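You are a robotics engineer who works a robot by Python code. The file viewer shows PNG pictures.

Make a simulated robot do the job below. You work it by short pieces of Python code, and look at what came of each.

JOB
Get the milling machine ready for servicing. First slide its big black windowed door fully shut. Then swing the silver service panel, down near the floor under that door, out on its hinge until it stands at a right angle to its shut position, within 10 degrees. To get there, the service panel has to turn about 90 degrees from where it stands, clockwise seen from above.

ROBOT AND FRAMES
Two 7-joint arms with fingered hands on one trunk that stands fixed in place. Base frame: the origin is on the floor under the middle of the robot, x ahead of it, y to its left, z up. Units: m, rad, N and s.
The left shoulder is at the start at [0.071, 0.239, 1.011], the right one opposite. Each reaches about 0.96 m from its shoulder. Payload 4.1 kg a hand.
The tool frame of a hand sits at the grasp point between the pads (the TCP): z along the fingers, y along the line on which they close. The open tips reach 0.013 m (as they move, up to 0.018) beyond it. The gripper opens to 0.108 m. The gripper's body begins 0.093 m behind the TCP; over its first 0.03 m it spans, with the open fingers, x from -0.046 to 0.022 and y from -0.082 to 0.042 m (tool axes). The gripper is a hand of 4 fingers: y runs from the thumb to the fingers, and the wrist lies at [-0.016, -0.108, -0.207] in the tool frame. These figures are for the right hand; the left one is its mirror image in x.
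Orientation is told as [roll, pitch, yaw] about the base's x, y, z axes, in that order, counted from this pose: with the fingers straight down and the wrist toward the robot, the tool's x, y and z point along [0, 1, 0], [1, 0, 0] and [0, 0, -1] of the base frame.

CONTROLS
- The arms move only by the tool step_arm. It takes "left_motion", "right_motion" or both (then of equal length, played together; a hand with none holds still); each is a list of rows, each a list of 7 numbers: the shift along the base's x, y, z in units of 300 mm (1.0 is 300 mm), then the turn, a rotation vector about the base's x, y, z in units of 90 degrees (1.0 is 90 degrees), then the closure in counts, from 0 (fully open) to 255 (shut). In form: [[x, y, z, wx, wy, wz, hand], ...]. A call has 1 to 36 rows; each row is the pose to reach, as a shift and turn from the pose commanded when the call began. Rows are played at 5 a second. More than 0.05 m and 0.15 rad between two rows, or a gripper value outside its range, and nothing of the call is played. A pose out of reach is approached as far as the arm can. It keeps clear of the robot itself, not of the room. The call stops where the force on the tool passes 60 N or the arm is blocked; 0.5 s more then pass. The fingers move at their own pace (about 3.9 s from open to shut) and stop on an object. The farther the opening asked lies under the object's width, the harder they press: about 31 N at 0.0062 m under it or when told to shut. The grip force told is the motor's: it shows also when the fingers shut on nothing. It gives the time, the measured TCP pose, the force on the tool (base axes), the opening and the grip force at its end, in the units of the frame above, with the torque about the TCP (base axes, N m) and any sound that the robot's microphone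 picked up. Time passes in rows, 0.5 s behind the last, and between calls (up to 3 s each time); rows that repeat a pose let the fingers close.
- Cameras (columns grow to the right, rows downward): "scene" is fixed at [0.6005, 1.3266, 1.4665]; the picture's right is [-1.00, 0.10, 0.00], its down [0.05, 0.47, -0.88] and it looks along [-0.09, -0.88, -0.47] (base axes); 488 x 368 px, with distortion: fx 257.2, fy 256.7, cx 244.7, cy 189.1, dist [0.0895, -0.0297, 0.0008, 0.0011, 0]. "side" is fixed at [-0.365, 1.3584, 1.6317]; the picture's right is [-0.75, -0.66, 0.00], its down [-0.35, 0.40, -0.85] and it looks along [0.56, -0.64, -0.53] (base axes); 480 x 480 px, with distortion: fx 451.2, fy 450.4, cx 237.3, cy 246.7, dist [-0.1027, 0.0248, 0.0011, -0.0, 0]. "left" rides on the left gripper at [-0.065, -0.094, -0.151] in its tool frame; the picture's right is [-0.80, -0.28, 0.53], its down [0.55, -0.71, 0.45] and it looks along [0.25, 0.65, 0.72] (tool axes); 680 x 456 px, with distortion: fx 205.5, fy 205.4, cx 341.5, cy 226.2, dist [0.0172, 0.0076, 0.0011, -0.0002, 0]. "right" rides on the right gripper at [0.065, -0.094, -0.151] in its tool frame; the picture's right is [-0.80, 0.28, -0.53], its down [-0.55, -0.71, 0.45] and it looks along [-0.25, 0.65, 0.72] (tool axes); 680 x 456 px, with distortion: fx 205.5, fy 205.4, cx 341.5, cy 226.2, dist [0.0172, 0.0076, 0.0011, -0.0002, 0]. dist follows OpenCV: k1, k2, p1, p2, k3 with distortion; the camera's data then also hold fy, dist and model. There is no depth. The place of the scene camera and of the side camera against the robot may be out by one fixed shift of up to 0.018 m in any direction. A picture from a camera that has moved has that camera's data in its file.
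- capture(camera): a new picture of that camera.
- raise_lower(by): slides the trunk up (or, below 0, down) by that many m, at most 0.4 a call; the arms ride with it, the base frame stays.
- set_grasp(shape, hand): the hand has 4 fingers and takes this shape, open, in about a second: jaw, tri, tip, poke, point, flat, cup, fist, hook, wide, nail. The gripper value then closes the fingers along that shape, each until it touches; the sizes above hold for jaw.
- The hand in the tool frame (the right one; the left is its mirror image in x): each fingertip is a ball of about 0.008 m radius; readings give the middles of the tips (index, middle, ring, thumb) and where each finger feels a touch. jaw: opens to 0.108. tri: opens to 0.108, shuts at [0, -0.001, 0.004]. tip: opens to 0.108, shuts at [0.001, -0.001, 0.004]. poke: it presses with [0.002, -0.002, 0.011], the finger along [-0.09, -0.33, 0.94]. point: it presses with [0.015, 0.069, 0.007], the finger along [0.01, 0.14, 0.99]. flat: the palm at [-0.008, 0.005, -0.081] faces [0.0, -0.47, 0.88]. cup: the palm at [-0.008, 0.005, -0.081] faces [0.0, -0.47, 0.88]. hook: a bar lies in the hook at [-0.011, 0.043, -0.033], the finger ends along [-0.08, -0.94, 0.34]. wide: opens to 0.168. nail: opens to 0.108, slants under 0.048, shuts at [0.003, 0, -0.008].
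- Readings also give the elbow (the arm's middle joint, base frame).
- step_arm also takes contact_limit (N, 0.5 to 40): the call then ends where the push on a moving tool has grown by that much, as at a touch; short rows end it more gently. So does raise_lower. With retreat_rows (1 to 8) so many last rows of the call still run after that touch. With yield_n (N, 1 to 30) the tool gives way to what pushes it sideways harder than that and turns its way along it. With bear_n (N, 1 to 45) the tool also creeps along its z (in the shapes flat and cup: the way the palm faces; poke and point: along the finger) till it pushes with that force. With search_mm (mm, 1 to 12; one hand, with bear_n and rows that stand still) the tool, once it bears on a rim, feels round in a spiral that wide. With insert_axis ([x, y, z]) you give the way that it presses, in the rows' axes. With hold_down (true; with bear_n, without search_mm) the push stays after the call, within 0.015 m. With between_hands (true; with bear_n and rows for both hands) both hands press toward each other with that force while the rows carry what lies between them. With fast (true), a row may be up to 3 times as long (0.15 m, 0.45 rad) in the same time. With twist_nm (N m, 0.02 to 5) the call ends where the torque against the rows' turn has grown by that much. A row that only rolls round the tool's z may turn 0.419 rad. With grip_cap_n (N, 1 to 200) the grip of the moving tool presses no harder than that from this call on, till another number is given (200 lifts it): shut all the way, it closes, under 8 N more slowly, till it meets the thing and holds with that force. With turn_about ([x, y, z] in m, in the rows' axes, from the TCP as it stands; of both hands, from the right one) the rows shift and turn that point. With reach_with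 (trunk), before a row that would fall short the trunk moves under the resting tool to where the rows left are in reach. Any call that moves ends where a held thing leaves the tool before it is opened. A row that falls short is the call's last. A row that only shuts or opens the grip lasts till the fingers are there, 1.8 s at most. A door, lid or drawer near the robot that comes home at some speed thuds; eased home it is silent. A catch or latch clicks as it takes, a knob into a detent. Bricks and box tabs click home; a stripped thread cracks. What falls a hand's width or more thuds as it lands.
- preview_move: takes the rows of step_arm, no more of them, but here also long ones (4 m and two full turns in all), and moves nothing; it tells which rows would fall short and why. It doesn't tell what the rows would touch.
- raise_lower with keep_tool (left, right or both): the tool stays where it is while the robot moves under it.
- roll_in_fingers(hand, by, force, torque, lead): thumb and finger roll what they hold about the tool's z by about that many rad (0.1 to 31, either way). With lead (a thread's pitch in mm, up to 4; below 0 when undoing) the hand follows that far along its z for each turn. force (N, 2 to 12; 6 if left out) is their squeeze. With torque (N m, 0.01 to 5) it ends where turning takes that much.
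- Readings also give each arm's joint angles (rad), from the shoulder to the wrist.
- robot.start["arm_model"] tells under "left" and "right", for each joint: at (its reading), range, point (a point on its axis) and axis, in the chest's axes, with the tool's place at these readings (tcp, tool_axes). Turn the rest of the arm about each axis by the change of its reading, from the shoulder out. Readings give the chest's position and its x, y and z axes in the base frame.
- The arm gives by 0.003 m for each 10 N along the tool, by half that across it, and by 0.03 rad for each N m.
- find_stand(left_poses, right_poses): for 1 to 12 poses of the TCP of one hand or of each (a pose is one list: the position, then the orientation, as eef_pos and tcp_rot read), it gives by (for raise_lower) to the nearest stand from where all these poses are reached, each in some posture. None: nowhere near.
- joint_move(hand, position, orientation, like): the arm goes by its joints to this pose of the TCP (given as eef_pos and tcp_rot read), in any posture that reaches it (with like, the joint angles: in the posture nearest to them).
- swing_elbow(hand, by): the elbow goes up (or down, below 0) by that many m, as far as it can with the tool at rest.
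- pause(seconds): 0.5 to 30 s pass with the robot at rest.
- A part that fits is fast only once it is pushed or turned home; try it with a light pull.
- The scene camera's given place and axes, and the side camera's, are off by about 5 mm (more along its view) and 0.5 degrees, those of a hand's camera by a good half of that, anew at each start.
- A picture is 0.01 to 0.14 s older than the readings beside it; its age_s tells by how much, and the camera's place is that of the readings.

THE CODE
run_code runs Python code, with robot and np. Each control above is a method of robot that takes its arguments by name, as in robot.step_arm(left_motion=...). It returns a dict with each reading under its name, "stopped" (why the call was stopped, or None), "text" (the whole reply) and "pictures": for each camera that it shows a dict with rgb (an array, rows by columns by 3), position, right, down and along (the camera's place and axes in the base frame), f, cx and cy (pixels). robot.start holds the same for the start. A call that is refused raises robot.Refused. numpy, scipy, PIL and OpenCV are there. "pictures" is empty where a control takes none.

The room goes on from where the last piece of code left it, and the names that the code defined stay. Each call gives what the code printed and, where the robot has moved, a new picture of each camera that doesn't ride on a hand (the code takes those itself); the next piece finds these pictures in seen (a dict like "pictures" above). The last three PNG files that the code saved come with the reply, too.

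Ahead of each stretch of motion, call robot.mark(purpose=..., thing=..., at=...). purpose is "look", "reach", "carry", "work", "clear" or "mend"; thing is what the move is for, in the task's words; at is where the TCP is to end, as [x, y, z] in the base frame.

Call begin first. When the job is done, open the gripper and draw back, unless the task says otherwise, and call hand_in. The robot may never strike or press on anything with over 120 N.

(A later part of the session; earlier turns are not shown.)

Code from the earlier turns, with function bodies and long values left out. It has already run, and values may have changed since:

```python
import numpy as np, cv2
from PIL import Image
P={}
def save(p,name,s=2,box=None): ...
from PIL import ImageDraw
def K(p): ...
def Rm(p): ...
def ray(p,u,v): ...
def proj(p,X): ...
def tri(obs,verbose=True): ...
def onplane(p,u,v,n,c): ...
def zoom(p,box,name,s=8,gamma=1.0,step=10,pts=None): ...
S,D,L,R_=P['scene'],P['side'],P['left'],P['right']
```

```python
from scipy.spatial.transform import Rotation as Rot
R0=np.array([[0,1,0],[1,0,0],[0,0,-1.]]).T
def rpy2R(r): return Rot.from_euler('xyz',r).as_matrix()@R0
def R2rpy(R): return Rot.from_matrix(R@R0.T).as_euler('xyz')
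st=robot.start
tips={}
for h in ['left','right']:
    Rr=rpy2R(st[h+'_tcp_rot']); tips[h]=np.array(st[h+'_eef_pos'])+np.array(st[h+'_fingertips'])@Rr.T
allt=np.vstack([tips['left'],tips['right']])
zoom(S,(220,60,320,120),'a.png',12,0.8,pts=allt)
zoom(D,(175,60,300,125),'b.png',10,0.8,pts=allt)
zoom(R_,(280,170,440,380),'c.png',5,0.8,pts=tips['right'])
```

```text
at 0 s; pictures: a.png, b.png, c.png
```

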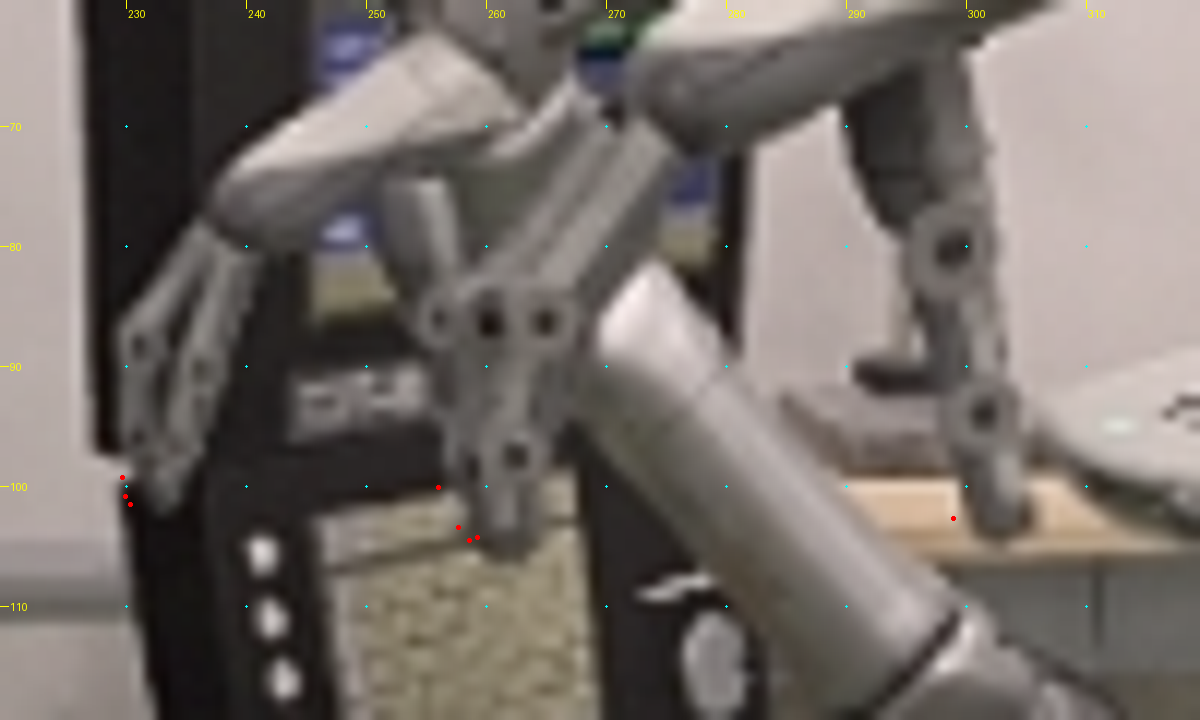

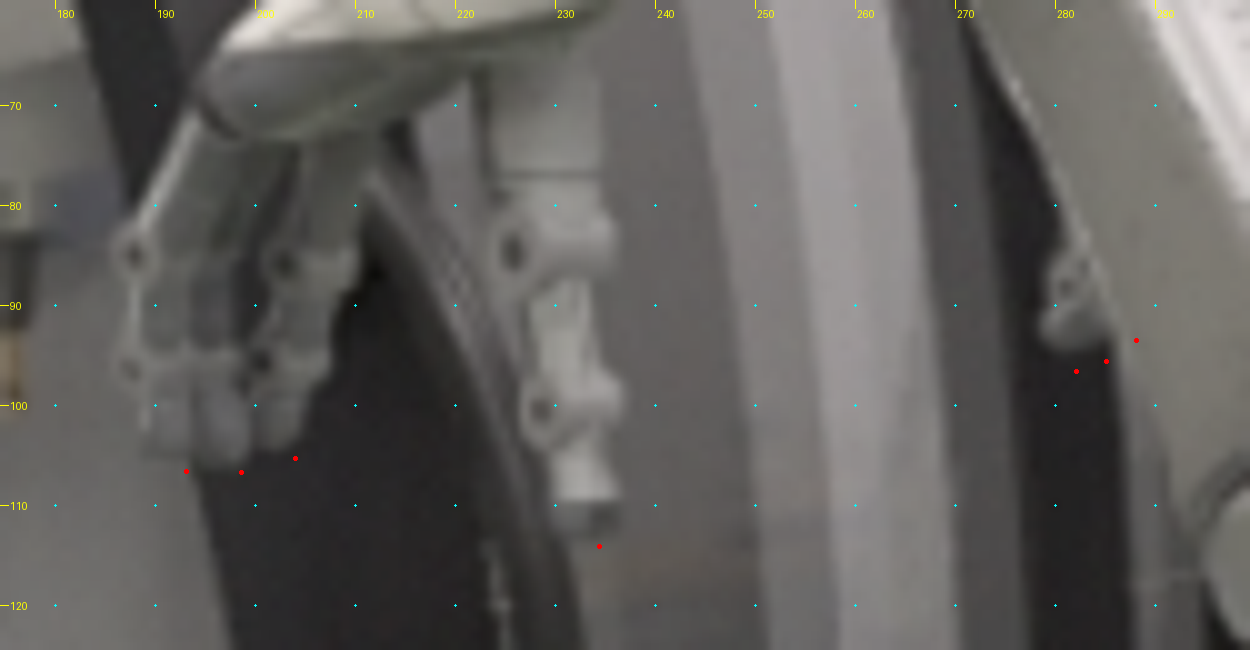

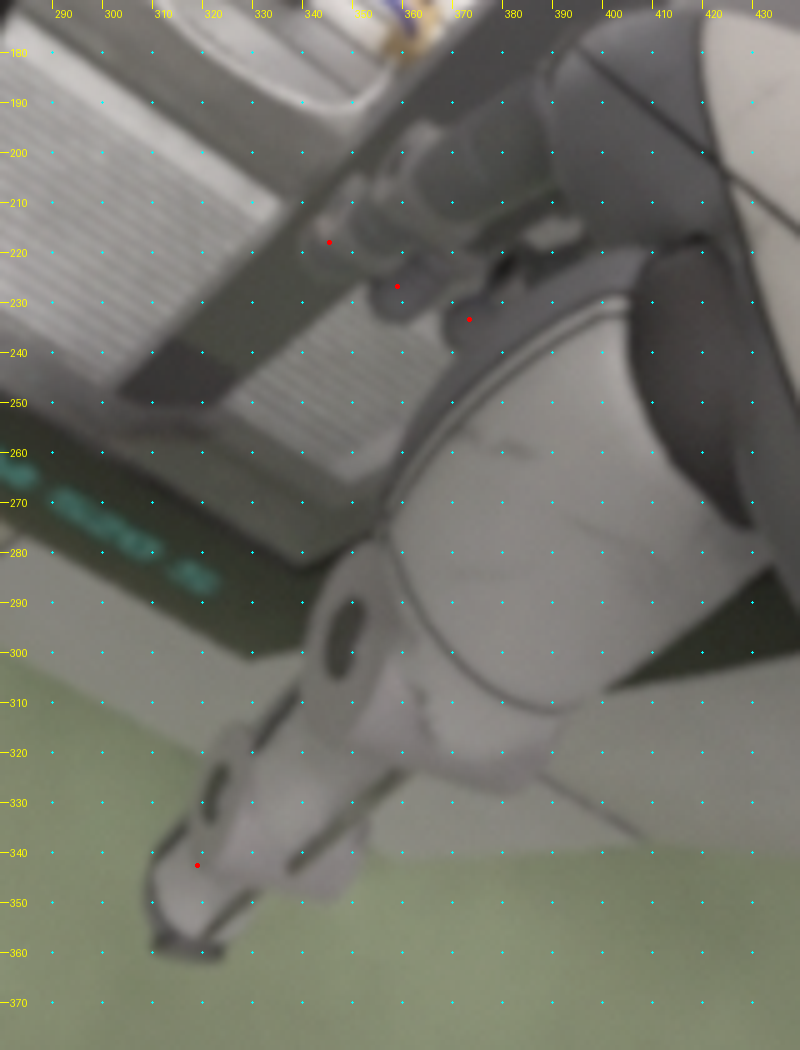

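```python
from scipy.optimize import least_squares
obs={
'dBL':dict(scene=(207.5,225.5),side=(220,241),left=(477,218.5),right=(226.5,243.5)),
'dBR':dict(side=(283,204),left=(621.5,139),right=(329.5,301.5)),
'logo':dict(side=(233.8,212.8),left=(501.3,192.3),right=(252.2,246.5)),
'win':dict(side=(230.3,195.5),left=(494,179.5),right=(252,231)),
'pTL':dict(side=(141.5,308),left=(400,260),right=(155,198.5)),
'pBL':dict(side=(152,377),left=(418.5,279.5),right=(162.5,237)),
'pBR':dict(side=(241.5,310),left=(515.5,228),right=(266.5,290)),
'post':dict(side=(142.5,387),left=(413,284),right=(152,232.5)),
'hTB':dict(scene=(195.5,247.3),side=(232.5,272),left=(504,212),right=(267,272.5)),
'hTO':dict(scene=(200.5,248),side=(237.5,275),left=(509.5,216),right=(264,277)),
'hBB':dict(scene=(197,264),side=(232.5,295.5),left=(503,225),right=(260,280.5)),
'hBO':dict(scene=(201.3,264),side=(237,297),left=(508,228),right=(257.5,284)),
'nozzle':dict(side=(147.5,179.8),left=(409.5,135.3),right=(303.3,157.3)),
}
known=[('scene',tips['left'][3],(302.6,101.5)),('scene',tips['left'][1],(261.7,103.3)),('scene',tips['right'][0],(233,100.3)),
('side',tips['left'][3],(233,110)),('side',tips['left'][2],(191.5,102.5)),('side',tips['left'][1],(197,103)),('side',tips['left'][0],(202.3,101.5)),('side',tips['right'][0],(281,92.5))]
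cams=['scene','side','left','right']
def adj(p,dv,dt):
    q=dict(p); Rr=Rot.from_rotvec(dv).as_matrix()@Rm(p)
    q['right'],q['down'],q['along']=Rr.T; q['position']=np.array(p['position'])+dt; return q
names=list(obs)
X0=np.array([tri([(P[c],*uv) for c,uv in obs[n].items()],False) for n in names])
def unpack(x):
    sh=x[24:27]
    return {c:adj(P[c],x[6*i:6*i+3],x[6*i+3:6*i+6]+(sh if i<2 else 0)) for i,c in enumerate(cams)},x[27:].reshape(-1,3)
def res(x):
    C,X=unpack(x);r=[]
    for n,Xi in zip(names,X):
        for c,uv in obs[n].items(): r+=list((proj(C[c],Xi)[0]-uv)/0.6)
    for c,Xi,uv in known: r+=list((proj(C[c],Xi)[0]-uv)/1.0)
    for i in range(4):
        k=1 if i<2 else .6
        r+=list(x[6*i:6*i+3]/(0.006*k))+list(x[6*i+3:6*i+6]/(0.004*k))
    r+=list(x[24:27]/0.008)
    return np.array(r)
sol=least_squares(res,np.r_[np.zeros(27),X0.ravel()])
C,X=unpack(sol.x); xs0=sol.x.copy()
print(np.round(sol.x[:27].reshape(-1,3),4), np.sqrt(np.mean(sol.fun**2)))
for n,Xi in zip(names,X): print(n,np.round(Xi,4))
S,D,L,R_=[C[c] for c in cams]
print('handle bottom'); tri([(S,204.5,166),(D,223,167),(L,482,158),(R_,247,197)])
print('handle top'); tri([(S,185,94),(R_,324,38)])
for yy in [0.22]:
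  for uv in [(186,95),(193,100),(199,108),(205,118),(209.5,129),(212,140),(211.5,151),(209,160),(205,166)]:
    X_=onplane(S,*uv,[0,1,0],yy); print(uv,np.round(X_,3),np.round(proj(R_,X_)[0],1),np.round(proj(L,X_)[0],1),np.round(proj(D,X_)[0],1))
print('door front')
for uv in [(176,80),(184.5,100),(192,120),(198.5,140),(203,160),(206,180),(207.5,200),(207.5,225)]:
    X_=onplane(S,*uv,[0,1,0],0.25); print(uv,np.round(X_,3),np.round(proj(R_,X_)[0],1),np.round(proj(L,X_)[0],1),np.round(proj(D,X_)[0],1))
```

```text
[[ 0.0017  0.0003  0.0049]
 [ 0.0018 -0.0003  0.0008]
 [ 0.0029  0.0042 -0.0027]
 [-0.001  -0.0003 -0.0016]
 [-0.0003  0.0022 -0.001 ]
 [-0.0009 -0.0002 -0.0007]
 [ 0.0011 -0.0025 -0.0002]
 [ 0.0013  0.0004  0.001 ]
 [ 0.0032 -0.0024 -0.0035]] 0.4595610129714819
dBL [0.6933 0.2392 0.6835]
dBR [ 0.6898 -0.1877  0.6874]
logo [0.6835 0.1626 0.7839]
win [0.6845 0.184  0.8686]
pTL [0.7973 0.5771 0.4897]
pBL [0.7988 0.582  0.1026]
pBR [ 0.8037 -0.0294  0.0924]
post [0.7997 0.6356 0.0835]
hTB [0.7916 0.0512 0.3844]
hTO [0.764  0.0494 0.379 ]
hBB [0.7924 0.0499 0.2426]
hBO [0.7664 0.0482 0.2444]
nozzle [1.1555 0.213  0.8074]
handle bottom
[0.6816 0.2233 1.0001] [array([1. , 0.5]), array([ 0.4, -0.5]), array([-2.5,  0.3]), array([1.7, 0.3])]
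handle top
[0.7392 0.2232 1.3156] [array([-0.5, -1.3]), array([-2.2,  3.7])]
(186, 95) [0.735 0.22  1.307] [319.7  51.2] [450.3   3.4] [211.2  78.2]
(193, 100) [0.709 0.22  1.288] [306.8  69.2] [462.2  19.2] [216.8  84.8]
(199, 108) [0.689 0.22  1.257] [292.   94.8] [472.5  43.6] [221.5  95. ]
(205, 118) [0.667 0.22  1.217] [276.  123.8] [482.6  72. ] [226.2 107.8]
(209.5, 129) [0.652 0.22  1.171] [262.5 151. ] [489.5  99.8] [229.7 121.9]
(212, 140) [0.644 0.22  1.123] [253.  172.8] [492.5 123.4] [231.4 136. ]
(211.5, 151) [0.65  0.22  1.072] [248.7 187.8] [490.5 141.5] [230.4 149.4]
(209, 160) [0.664 0.22  1.03 ] [248.2 195.6] [486.  152.4] [227.6 159.7]
(205, 166) [0.684 0.22  1.001] [250.7 197.3] [480.2 156.8] [223.6 165.8]
door front
(176, 80) [0.762 0.25  1.363] [328.  -24.7] [414.4 -28.3] [198.7  61.3]
(184.5, 100) [0.739 0.25  1.293] [298.3  44.5] [432.2  30.3] [204.2  83.6]
(192, 120) [0.718 0.25  1.216] [274.8  99. ] [446.6  78.7] [209.3 107.1]
(198.5, 140) [0.7   0.25  1.133] [256.3 142.8] [458.1 119.2] [213.8 131.8]
(203, 160) [0.688 0.25  1.043] [243.2 176.9] [465.7 152. ] [216.8 157.1]
(206, 180) [0.682 0.25  0.944] [233.9 203.3] [470.6 178.5] [218.6 182.8]
(207.5, 200) [0.682 0.25  0.838] [227.9 223.3] [473.2 199.5] [219.1 208.5]
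(207.5, 225) [0.692 0.25  0.692] [223.5 241.4] [474.2 219.4] [218.1 240.4]
at 0 s; pictures: none, as the robot has not moved
```

```python
zs=np.array([0.68,0.838,0.944,1.043,1.133,1.216,1.293,1.363,1.6]); xs_=np.array([0.692,0.682,0.682,0.688,0.70,0.716,0.736,0.758,0.86])
def rect(p,xf,yr=(0.85,-0.45),zr=(1.6,0.0),res=0.002,gamma=.6):
    yy,zz=np.meshgrid(np.arange(yr[0],yr[1],-res),np.arange(zr[0],zr[1],-res))
    X=np.stack([xf(yy,zz),yy,zz],-1).reshape(-1,3)
    c=(X-p['position'])@Rm(p); n=c[:,:2]/c[:,2:]; r2=(n**2).sum(1); k1,k2,p1,p2,k3=p['dist']
    f=1+k1*r2+k2*r2**2
    u=(n[:,0]*f+2*p1*n[:,0]*n[:,1]+p2*(r2+2*n[:,0]**2))*p['f']+p['cx']; v=(n[:,1]*f+p1*(r2+2*n[:,1]**2)+2*p2*n[:,0]*n[:,1])*p['fy']+p['cy']
    u[c[:,2]<0.01]=-10
    im=cv2.remap(np.asarray(p['rgb']).astype(np.uint8),u.reshape(yy.shape).astype(np.float32),v.reshape(yy.shape).astype(np.float32),cv2.INTER_CUBIC)
    im=Image.fromarray(((im/255.)**gamma*255).astype(np.uint8)); d=ImageDraw.Draw(im)
    g=0.1 if res>0.001 else 0.02
    for y in np.arange(np.ceil(yr[1]/g)*g,yr[0],g):
        d.text(((yr[0]-y)/res,2),'%.2f'%y,fill='yellow')
        for z in np.arange(np.ceil(zr[1]/g)*g,zr[0],g):
            a,b=(yr[0]-y)/res,(zr[0]-z)/res; d.ellipse([a-1,b-1,a+1,b+1],fill='cyan')
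    for z in np.arange(np.ceil(zr[1]/g)*g,zr[0],g): d.text((2,(zr[0]-z)/res-5),'%.2f'%z,fill='yellow')
    return im
xf=lambda y,z: np.interp(z,zs,xs_)
rect(D,xf,zr=(1.6,0.6),res=0.0013).save('a.png'); rect(L,xf,zr=(1.6,0.6),res=0.0013).save('b.png'); rect(R_,xf,zr=(1.6,0.6),res=0.0013).save('c.png')
```

```text
at 0 s; pictures: a.png, b.png, c.png
```

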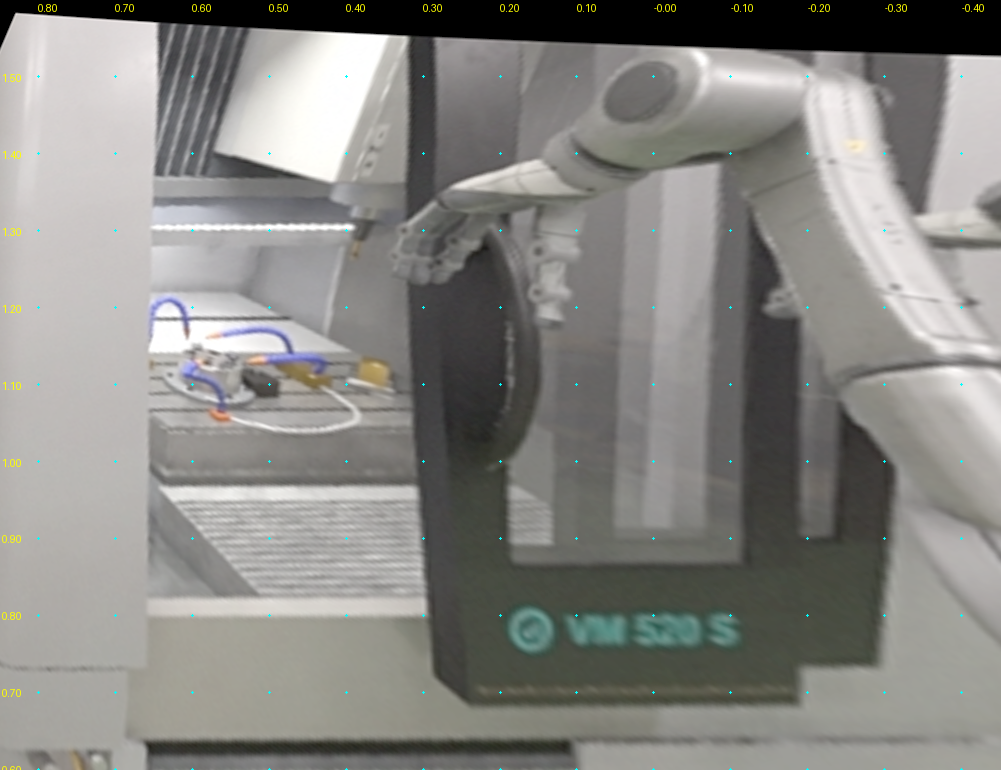

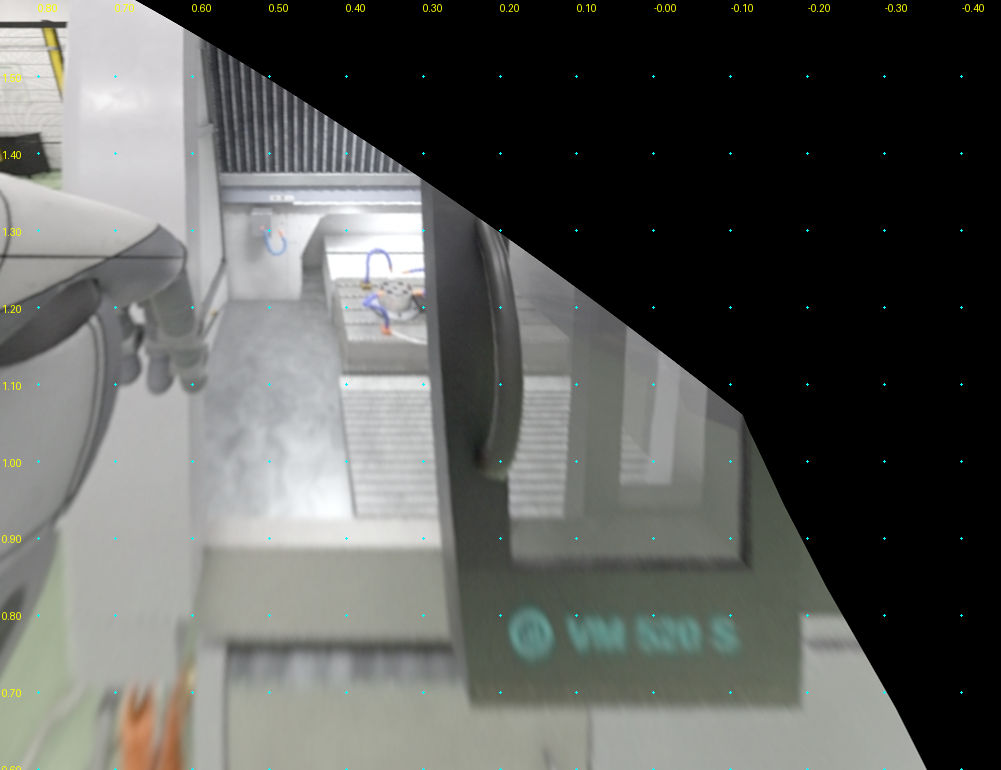

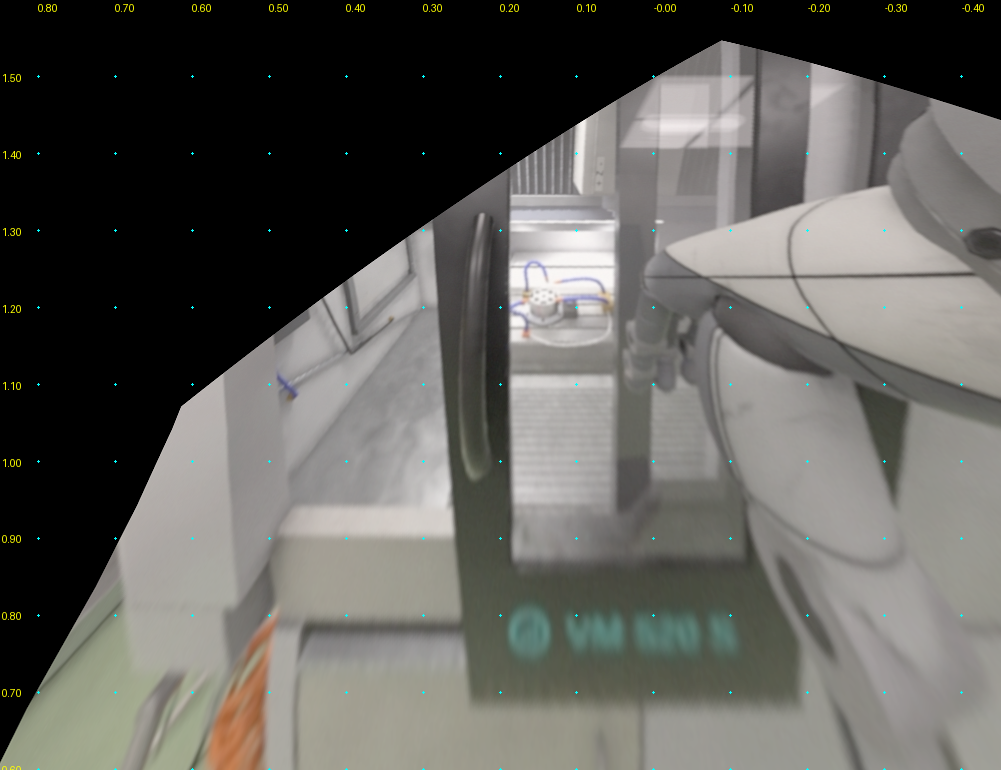

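```python
from scipy.spatial.transform import Slerp
AM=st['arm_model']
def fk(h,q,chest=None,axes=None):
    m=AM[h]; T=np.eye(3); t=np.zeros(3); pts=[]
    for i in range(7):
        p=np.array(m['point'][i]); a=np.array(m['axis'][i]); a/=np.linalg.norm(a)
        pts.append(T@p+t)
        Ri=Rot.from_rotvec(a*(q[i]-m['at'][i])).as_matrix()
        t=T@(p-Ri@p)+t; T=T@Ri
    pts.append(T@np.array(m['tcp'])+t); Rt=T@np.array(m['tool_axes']).T
    A=np.array(st['chest axes'] if axes is None else axes).T; c=np.array(st['chest position'] if chest is None else chest)
    return np.array(pts)@A.T+c, A@Rt
print(np.round(fk('left',st['left_joint angles'])[0],3))
def Rgrip(yaw,pitch=0):
    B=np.array([[0,0,-1],[0,1,0],[1,0,0.]]).T
    return Rot.from_euler('z',yaw,degrees=True).as_matrix()@Rot.from_euler('y',pitch,degrees=True).as_matrix()@B
def mkrows(p0,Rs,poses):
    return [list(map(float,np.r_[(np.array(p)-p0)/0.3,Rot.from_matrix(R@Rs.T).as_rotvec()/(np.pi/2),g])) for p,R,g in poses]
p0=np.array(st['left_eef_pos']);Rs=rpy2R(st['left_tcp_rot'])
def bez(ps,t):
    ps=[np.array(p,float) for p in ps]
    while len(ps)>1: ps=[(1-t)*a+t*b for a,b in zip(ps[:-1],ps[1:])]
    return ps[0]
ss=lambda t: t*t*(3-2*t)
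for yaw in [0,-12,-20]:
    Rg=Rgrip(yaw,3)
    sl=Slerp([0,1],Rot.from_matrix([Rs,Rg]))
    pg=np.array([0.65,0.222,1.125]); pre=pg-0.075*Rg[:,2]
    poses=[(bez([p0,[0.52,0.45,1.2],[0.53,0.27,1.13],pre],ss(t)),sl(ss(t)).as_matrix(),60*t) for t in np.linspace(0,1,24)[1:]]
    poses+=[(pg,Rg,60),(pg+[0,0.2,0],Rg,60),(pg+[0,0.42,0],Rg,60)]
    r=robot.preview_move(left_motion=mkrows(p0,Rs,poses)); print(yaw,r)
# base size
for n,a,b in [('estop',(338.8,271),(384.5,406))]:
    tri([(S,*a),(D,*b)])
```

```text
[[0.07  0.166 1.012]
 [0.071 0.24  1.012]
 [0.068 0.326 1.088]
 [0.084 0.512 1.282]
 [0.147 0.52  1.372]
 [0.308 0.542 1.54 ]
 [0.341 0.542 1.496]
 [0.417 0.526 1.334]]
0 {'stopped': None, 'text': 'left hand would fall short: row 14, 15, 16, 17, 18, 19, 20, 21, 22, 23, 24, 25, 26 (row 14: joint 4 at its end (1 is at the shoulder); short by 0.02 m and 0.105 rad; another posture of the arm reaches the last pose; with reach_with the robot looks for a place from which the rows are in reach)\nleft fingertips at the last pose, as now bent (base frame): [[0.653, 0.702, 1.135], [0.652, 0.703, 1.116], [0.648, 0.703, 1.098], [0.651, 0.58, 1.119]]', 'left hand would fall short': 'row 14, 15, 16, 17, 18, 19, 20, 21, 22, 23, 24, 25, 26 (row 14: joint 4 at its end (1 is at the shoulder); short by 0.02 m and 0.105 rad; another posture of the arm reaches the last pose; with reach_with the robot looks for a place from which the rows are in reach)', 'left fingertips at the last pose, as now bent (base frame)': [[0.653, 0.702, 1.135], [0.652, 0.703, 1.116], [0.648, 0.703, 1.098], [0.651, 0.58, 1.119]], 'pictures': {}}
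-12 {'stopped': None, 'text': 'left hand would fall short: row 15, 16, 17, 18, 19, 20, 21, 22, 23, 24, 25, 26 (row 15: joint 4 at its end (1 is at the shoulder); short by 0.017 m and 0.087 rad; another posture of the arm reaches the last pose; with reach_with the robot looks for a place from which the rows are in reach)\nleft fingertips at the last pose, as now bent (base frame): [[0.666, 0.7, 1.135], [0.665, 0.701, 1.116], [0.66, 0.702, 1.098], [0.638, 0.581, 1.119]]', 'left hand would fall short': 'row 15, 16, 17, 18, 19, 20, 21, 22, 23, 24, 25, 26 (row 15: joint 4 at its end (1 is at the shoulder); short by 0.017 m and 0.087 rad; another posture of the arm reaches the last pose; with reach_with the robot looks for a place from which the rows are in reach)', 'left fingertips at the last pose, as now bent (base frame)': [[0.666, 0.7, 1.135], [0.665, 0.701, 1.116], [0.66, 0.702, 1.098], [0.638, 0.581, 1.119]], 'pictures': {}}
-20 {'stopped': None, 'text': 'left hand would fall short: row 16, 17, 18, 19, 20, 21, 22, 23, 24, 25, 26 (row 16: joint 1, 4 at its end (1 is at the shoulder); short by 0.008 m and 0.052 rad; another posture of the arm reaches the last pose; with reach_with the robot looks for a place from which the rows are in reach)\nleft fingertips at the last pose, as now bent (base frame): [[0.674, 0.697, 1.135], [0.673, 0.698, 1.116], [0.669, 0.7, 1.098], [0.63, 0.583, 1.119]]', 'left hand would fall short': 'row 16, 17, 18, 19, 20, 21, 22, 23, 24, 25, 26 (row 16: joint 1, 4 at its end (1 is at the shoulder); short by 0.008 m and 0.052 rad; another posture of the arm reaches the last pose; with reach_with the robot looks for a place from which the rows are in reach)', 'left fingertips at the last pose, as now bent (base frame)': [[0.674, 0.697, 1.135], [0.673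, 0.698, 1.116], [0.669, 0.7, 1.098], [0.63, 0.583, 1.119]], 'pictures': {}}
[-0.0814  0.1982  0.2616] [array([-0.1, -0.2]), array([-0.1,  0.3])]
at 0 s; pictures: scene, side
```

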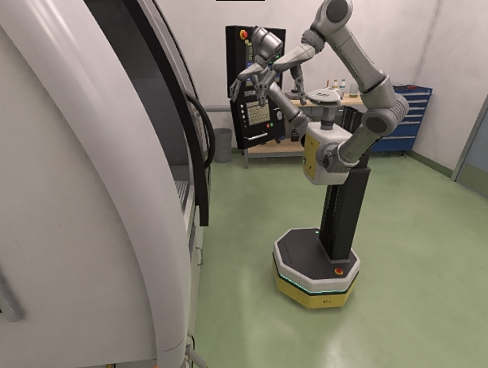

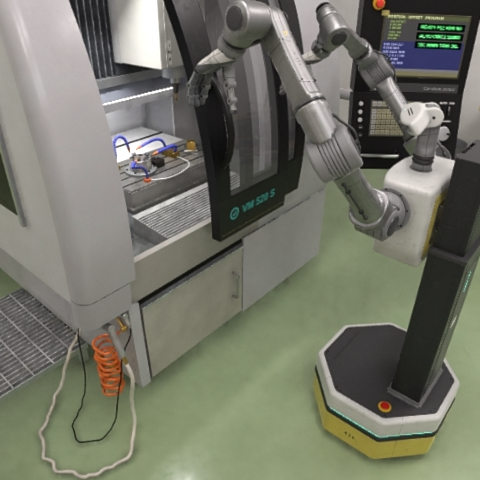

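```python
q=np.array(st['left_joint angles'])
for q4 in [0.035,0.5,1,1.5,2,2.3,2.513]:
    qq=q.copy();qq[3]=q4;pts,_=fk('left',qq);print(q4,np.linalg.norm(pts[5]-pts[1]).round(3))
rng=np.array(AM['left']['range'])
ch0=np.array(st['chest position'])
mp={h:(np.array(AM[h]['point']),np.array(AM[h]['axis'])/np.linalg.norm(AM[h]['axis'],axis=1)[:,None],np.array(AM[h]['at'])) for h in AM}
def rod(a,t):
    Kx=np.array([[0,-a[2],a[1]],[a[2],0,-a[0]],[-a[1],a[0],0]]);return np.eye(3)+np.sin(t)*Kx+(1-np.cos(t))*Kx@Kx
def fkJ(h,q,dz=0):
    P_,A_,at=mp[h];T=np.eye(3);t=ch0+[0,0,dz];pts=[];ax=[]
    for i in range(7):
        pts.append(T@P_[i]+t);ax.append(T@A_[i]);Ri=rod(A_[i],q[i]-at[i]);t=T@(P_[i]-Ri@P_[i])+t;T=T@Ri
    tcp=T@np.array(AM[h]['tcp'])+t;pts=np.array(pts);ax=np.array(ax)
    J=np.vstack([np.cross(ax,tcp-pts).T,ax.T])
    return np.vstack([pts,tcp]),T@np.array(AM[h]['tool_axes']).T,J
def ik(h,p,R,q,dz=0,it=40,center=0.0):
    q=np.array(q,float);mid=rng.mean(1);hw=(rng[:,1]-rng[:,0])/2
    for k in range(it):
        pts,Rt,J=fkJ(h,q,dz);e=np.r_[p-pts[-1],0.3*Rot.from_matrix(R@Rt.T).as_rotvec()];J=J.copy();J[3:]*=0.3
        if np.linalg.norm(e)<2e-4 and k>3:break
        Ji=J.T@np.linalg.inv(J@J.T+1e-4*np.eye(6));dq=Ji@e
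        if k<4: dq+=(np.eye(7)-Ji@J)@(-center*((q-mid)/hw)**3)
        dq*=min(1,0.3/np.abs(dq).max());q=np.clip(q+dq,rng[:,0]+.03,rng[:,1]-.03)
    return q,np.linalg.norm(e),pts
rs=np.random.RandomState(0)
def sols(p,R,dz=0,n=40,h='left'):
    out=[]
    for k in range(n):
        q,e,pts=ik(h,np.array(p),R,rs.uniform(rng[:,0],rng[:,1]),dz,80)
        if e<1e-3:
            for _ in range(10): q,e,pts=ik(h,np.array(p),R,q,dz,20,0.3)
            m=np.minimum(q-rng[:,0],rng[:,1]-q).min()
            if e<1e-3 and not any(np.abs(q-o[1]).max()<0.4 for o in out): out.append((m,q,pts[3]))
    return sorted(out,key=lambda o:-o[0])
for dz in [0,-0.2,-0.4]:
  for p,Rg in [([0.58,0.222,1.125],Rgrip(0)),([0.65,0.222,1.125],Rgrip(0)),([0.65,0.35,1.125],Rgrip(0)),([0.65,0.6,1.125],Rgrip(0))]:
    print(dz,p)
    for m,q,el in sols(p,Rg,dz,20)[:3]: print('   ',round(m,2),np.round(q,2),np.round(el,2))
```

```text
0.035 0.718
0.5 0.724
1 0.687
1.5 0.608
2 0.492
2.3 0.407
2.513 0.342
0 [0.58, 0.222, 1.125]
    0.23 [ 0.85 -0.18 -0.17  2.22 -1.11 -1.61  1.73] [0.36 0.12 0.78]
0 [0.65, 0.222, 1.125]
    0.28 [ 0.88 -0.12 -0.11  2.02 -1.04 -1.51  1.88] [0.37 0.14 0.78]
    0.17 [ 0.85 -0.07  0.08  2.35  2.27  1.57 -1.59] [0.38 0.17 0.78]
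0 [0.65, 0.35, 1.125]
    0.38 [ 0.87 -0.03  0.18  2.12 -0.79 -1.4   1.68] [0.39 0.19 0.78]
    0.17 [ 1.78  1.41 -1.82  2.34  0.25 -1.82 -2.74] [0.29 0.54 1.17]
    0.15 [ 0.81  0.11  0.4   2.36  2.64  1.52 -1.68] [0.38 0.25 0.77]
0 [0.65, 0.6, 1.125]
    0.57 [ 1.07  0.18  0.87  1.94 -0.28 -1.22  1.14] [0.44 0.27 0.86]
    0.46 [ 1.43  0.06  1.26  1.94 -0.33 -1.14  0.67] [0.47 0.19 0.97]
    0.23 [-0.3   2.34 -0.2   1.93  0.04 -0.94 -2.25] [0.14 0.52 1.26]
-0.2 [0.58, 0.222, 1.125]
    0.21 [ 1.5  -0.19  0.2   1.92 -1.12 -1.67  1.45] [0.43 0.07 0.79]
    0.11 [ 2.49  1.16 -1.64  1.97 -2.23  1.89 -0.04] [0.25 0.42 1.14]
    0.08 [ 2.47  1.19 -1.85  2.29  0.9  -1.93 -2.81] [0.25 0.43 1.13]
-0.2 [0.65, 0.222, 1.125]
    0.27 [ 1.46 -0.13  0.2   1.75 -1.04 -1.58  1.63] [0.44 0.09 0.78]
    0.27 [ 1.43 -0.13  0.38  2.1   2.17  1.6  -1.88] [0.44 0.1  0.77]
    0.15 [ 2.4   1.12 -1.9   2.1   0.81 -1.8  -2.85] [0.28 0.42 1.12]
-0.2 [0.65, 0.35, 1.125]
    0.39 [ 1.43  0.02  0.64  2.12  2.42  1.54 -2.06] [0.46 0.16 0.78]
    0.38 [ 1.48 -0.03  0.46  1.83 -0.88 -1.47  1.39] [0.46 0.13 0.8 ]
    0.03 [ 2.6  -0.31  2.3   2.08  2.72  0.42  2.97] [ 0.27 -0.04  1.05]
-0.2 [0.65, 0.6, 1.125]
    0.66 [ 1.74  0.26  1.09  1.61 -0.64 -1.2   0.85] [0.47 0.22 0.92]
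    0.51 [ 1.1   0.88  0.25  1.71  0.   -1.5   1.84] [0.38 0.48 0.78]
    0.45 [ 1.51  1.75 -0.83  1.59 -2.42  1.11 -0.69] [0.16 0.59 0.96]
-0.4 [0.58, 0.222, 1.125]
    0.34 [ 2.03 -0.07  0.49  1.36 -1.16 -1.58  1.49] [0.4  0.06 0.78]
    0.27 [ 2.04 -0.13  0.7   1.75  1.92  1.53 -2.06] [0.4  0.04 0.77]
    0.25 [ 2.63  1.06 -1.54  1.4  -2.23  1.75 -0.54] [0.22 0.38 0.97]
-0.4 [0.65, 0.222, 1.125]
    0.4 [ 2.57  0.97 -1.6   1.21 -2.25  1.61 -0.55] [0.25 0.35 0.97]
    0.38 [ 1.99 -0.02  0.49  1.17 -1.12 -1.47  1.65] [0.41 0.08 0.78]
    0.3 [ 2.02 -0.1   0.76  1.57  1.95  1.4  -1.93] [0.41 0.05 0.77]
-0.4 [0.65, 0.35, 1.125]
    0.49 [ 2.01  0.09  0.71  1.23 -1.08 -1.33  1.42] [0.42 0.12 0.8 ]
    0.48 [ 2.44  1.21 -1.42  1.28 -2.35  1.52 -0.72] [0.25 0.44 0.93]
    0.46 [ 2.    0.06  0.9   1.61  2.12  1.34 -2.13] [0.42 0.12 0.79]
-0.4 [0.65, 0.6, 1.125]
    0.85 [ 2.03  0.54  0.84  0.96 -0.79 -1.16  1.21] [0.41 0.29 0.85]
    0.59 [ 1.72  0.99 -0.07  1.12  0.07 -1.42  1.77] [0.38 0.44 0.78]
    0.57 [ 2.23  1.46 -1.21  0.96 -2.29  1.13 -1.16] [0.22 0.52 0.86]
at 0 s; pictures: none, as the robot has not moved
```

```python
Fl=np.diag([-1,-1,1.])
def short(r): return r.get('left hand would fall short', r['text'].split('\n')[0])
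for flip in [1,0]:
  for yaw,pitch,zg,xg in [(0,3,1.13,0.648),(10,3,1.13,0.648),(0,10,1.155,0.651),(-25,12,1.16,0.652)]:
   for dz in [0,-0.2]:
    Rg=Rgrip(yaw,pitch)@(Fl if flip else np.eye(3))
    sl=Slerp([0,1],Rot.from_matrix([Rs,Rg]))
    pg=np.array([xg,0.222,zg-dz]); pre=pg-0.07*Rg[:,2]
    poses=[(bez([p0,[0.50,0.45,1.28-dz/3],pre+[-0.03,0.06,0.03],pre],ss(t)),sl(ss(t)).as_matrix(),60*t) for t in np.linspace(0,1,24)[1:]]
    poses+=[(pg,Rg,60),(pg+[0,0.2,0],Rg,60),(pg+[0,0.42,0],Rg,60)]
    r=robot.preview_move(left_motion=mkrows(p0,Rs,poses)); print(flip,yaw,pitch,dz,short(r))
H=np.array([0.80,0.582,0]); hp=np.array([0.765,0.049,0.325])
def arc(th): return H+Rot.from_euler('z',-th,degrees=True).apply(hp-H)
for dz in [-0.22]:
  for th,rel in [(0,-10),(30,0),(45,5),(60,10),(90,25)]:
    print(dz,th,np.round(arc(th),3))
    for m,q,el in sols(arc(th),Rgrip(-th+rel,22),dz,25)[:4]: print('   ',round(m,2),np.round(q,2),np.round(el,2))
```

```text
1 0 3 0 row 26 (row 26: joint 2, 7 at its end (1 is at the shoulder); short by 0.014 m and 0.0 rad; another posture of the arm reaches the last pose; with reach_with the robot looks for a place from which the rows are in reach)
1 0 3 -0.2 every row is in reach
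1 10 3 0 every row is in reach
1 10 3 -0.2 every row is in reach
1 0 10 0 every row is in reach
1 0 10 -0.2 row 26 (row 26: the arm is stretched; short by 0.048 m and 0.0 rad; the last pose is in reach with the trunk moved by 0.15 m; with reach_with the robot looks for a place from which the rows are in reach)
1 -25 12 0 row 24, 25, 26 (row 24: joint 1, 5 at its end (1 is at the shoulder); short by 0.037 m and 0.017 rad; the last pose is in reach with the trunk moved by 0.15 m; with reach_with the robot looks for a place from which the rows are in reach)
1 -25 12 -0.2 row 26 (row 26: joint 1, 2 at its end (1 is at the shoulder); short by 0.197 m and 0.0 rad; the last pose is in reach with the trunk moved by 0.35 m; with reach_with the robot looks for a place from which the rows are in reach)
0 0 3 0 row 17, 18, 19, 20, 21, 22, 23, 24, 25, 26 (row 17: joint 1, 4, 7 at its end (1 is at the shoulder); short by 0.016 m and 0.087 rad; another posture of the arm reaches the last pose; with reach_with the robot looks for a place from which the rows are in reach)
0 0 3 -0.2 row 21, 22, 23, 24, 25 (row 21: joint 2, 6, 7 at its end (1 is at the shoulder); short by 0.008 m and 0.07 rad; another posture of the arm reaches the last pose; with reach_with the robot looks for a place from which the rows are in reach)
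0 10 3 0 row 16, 17, 18, 19, 20, 21, 22, 23, 24, 25, 26 (row 16: joint 1, 4, 7 at its end (1 is at the shoulder); short by 0.006 m and 0.035 rad; another posture of the arm reaches the last pose; with reach_with the robot looks for a place from which the rows are in reach)
0 10 3 -0.2 row 19, 20, 21, 22, 23, 24, 25 (row 19: joint 2, 7 at its end (1 is at the shoulder); short by 0.014 m and 0.105 rad; another posture of the arm reaches the last pose; with reach_with the robot looks for a place from which the rows are in reach)
0 0 10 0 row 18, 19, 20, 21, 22, 23, 24, 25, 26 (row 18: joint 1, 7 at its end (1 is at the shoulder); short by 0.013 m and 0.087 rad; another posture of the arm reaches the last pose; with reach_with the robot looks for a place from which the rows are in reach)
0 0 10 -0.2 row 18, 19, 20, 21, 22, 23, 24, 25 (row 18: the arm would meet the other arm; short by 0.008 m and 0.052 rad; another posture of the arm reaches the last pose; with reach_with the robot looks for a place from which the rows are in reach)
0 -25 12 0 row 20, 21, 22, 23, 24, 25 (row 20: joint 1, 7 at its end (1 is at the shoulder); short by 0.004 m and 0.035 rad; another posture of the arm reaches the last pose; with reach_with the robot looks for a place from which the rows are in reach)
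0 -25 12 -0.2 every row is in reach
-0.22 0 [0.765 0.049 0.325]
    0.37 [ 0.99  0.14 -1.85  0.91  0.04 -1.44 -2.64] [0.4  0.21 0.57]
    0.3 [ 1.31 -0.03 -2.19  0.76 -2.56  1.3   0.53] [0.43 0.13 0.66]
-0.22 30 [0.503 0.138 0.325]
    0.44 [-0.12  0.45 -0.69  2.07  2.29  1.   -0.58] [0.05 0.39 0.44]
    0.21 [-0.33  0.1  -0.49  1.7  -1.36 -0.56  2.79] [-0.03  0.26  0.42]
    0.13 [ 0.45  0.69 -1.65  1.78 -0.8  -1.55 -2.87] [0.24 0.45 0.51]
    0.1 [-0.46 -0.3   0.03  1.8  -2.64  0.11 -2.57] [-0.05  0.12  0.45]
-0.22 45 [0.398 0.23  0.325]
    0.53 [-0.62  0.28 -0.11  1.91 -2.31  0.01 -2.42] [-0.14  0.32  0.48]
    0.41 [-0.67  0.01 -0.23  2.04 -0.08 -0.14  1.35] [-0.14  0.22  0.47]
    0.27 [-0.18  0.95 -0.92  2.25  2.16  1.   -0.16] [0.03 0.54 0.55]
-0.22 60 [0.321 0.346 0.325]
    0.36 [-0.79  0.6  -0.19  2.11  0.88  0.07  0.85] [-0.18  0.42  0.56]
    0.35 [-0.77  0.24  0.2   2.16  1.5  -0.47  0.14] [-0.19  0.31  0.51]
    0.34 [-0.35  1.27 -0.95  2.18  1.73  0.86  0.39] [-0.    0.6   0.67]
    0.03 [ 2.93  2.53  2.    1.62 -1.77 -0.95 -2.17] [0.03 0.57 0.68]
-0.22 90 [0.267 0.617 0.325]
    0.8 [-0.34  1.34 -1.03  1.21  0.8   1.21  1.6 ] [0.01 0.6  0.69]
    0.61 [-0.54  1.09 -0.41  1.09  0.24  1.11  1.91] [-0.06  0.57  0.63]
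    0.6 [ 0.04  1.38 -1.46  0.87 -2.19 -1.41 -1.29] [0.08 0.61 0.69]
    0.51 [-0.35  0.53  0.93  1.27  1.85 -1.49 -0.26] [-0.04  0.45  0.49]
at 0 s; pictures: scene, side
```

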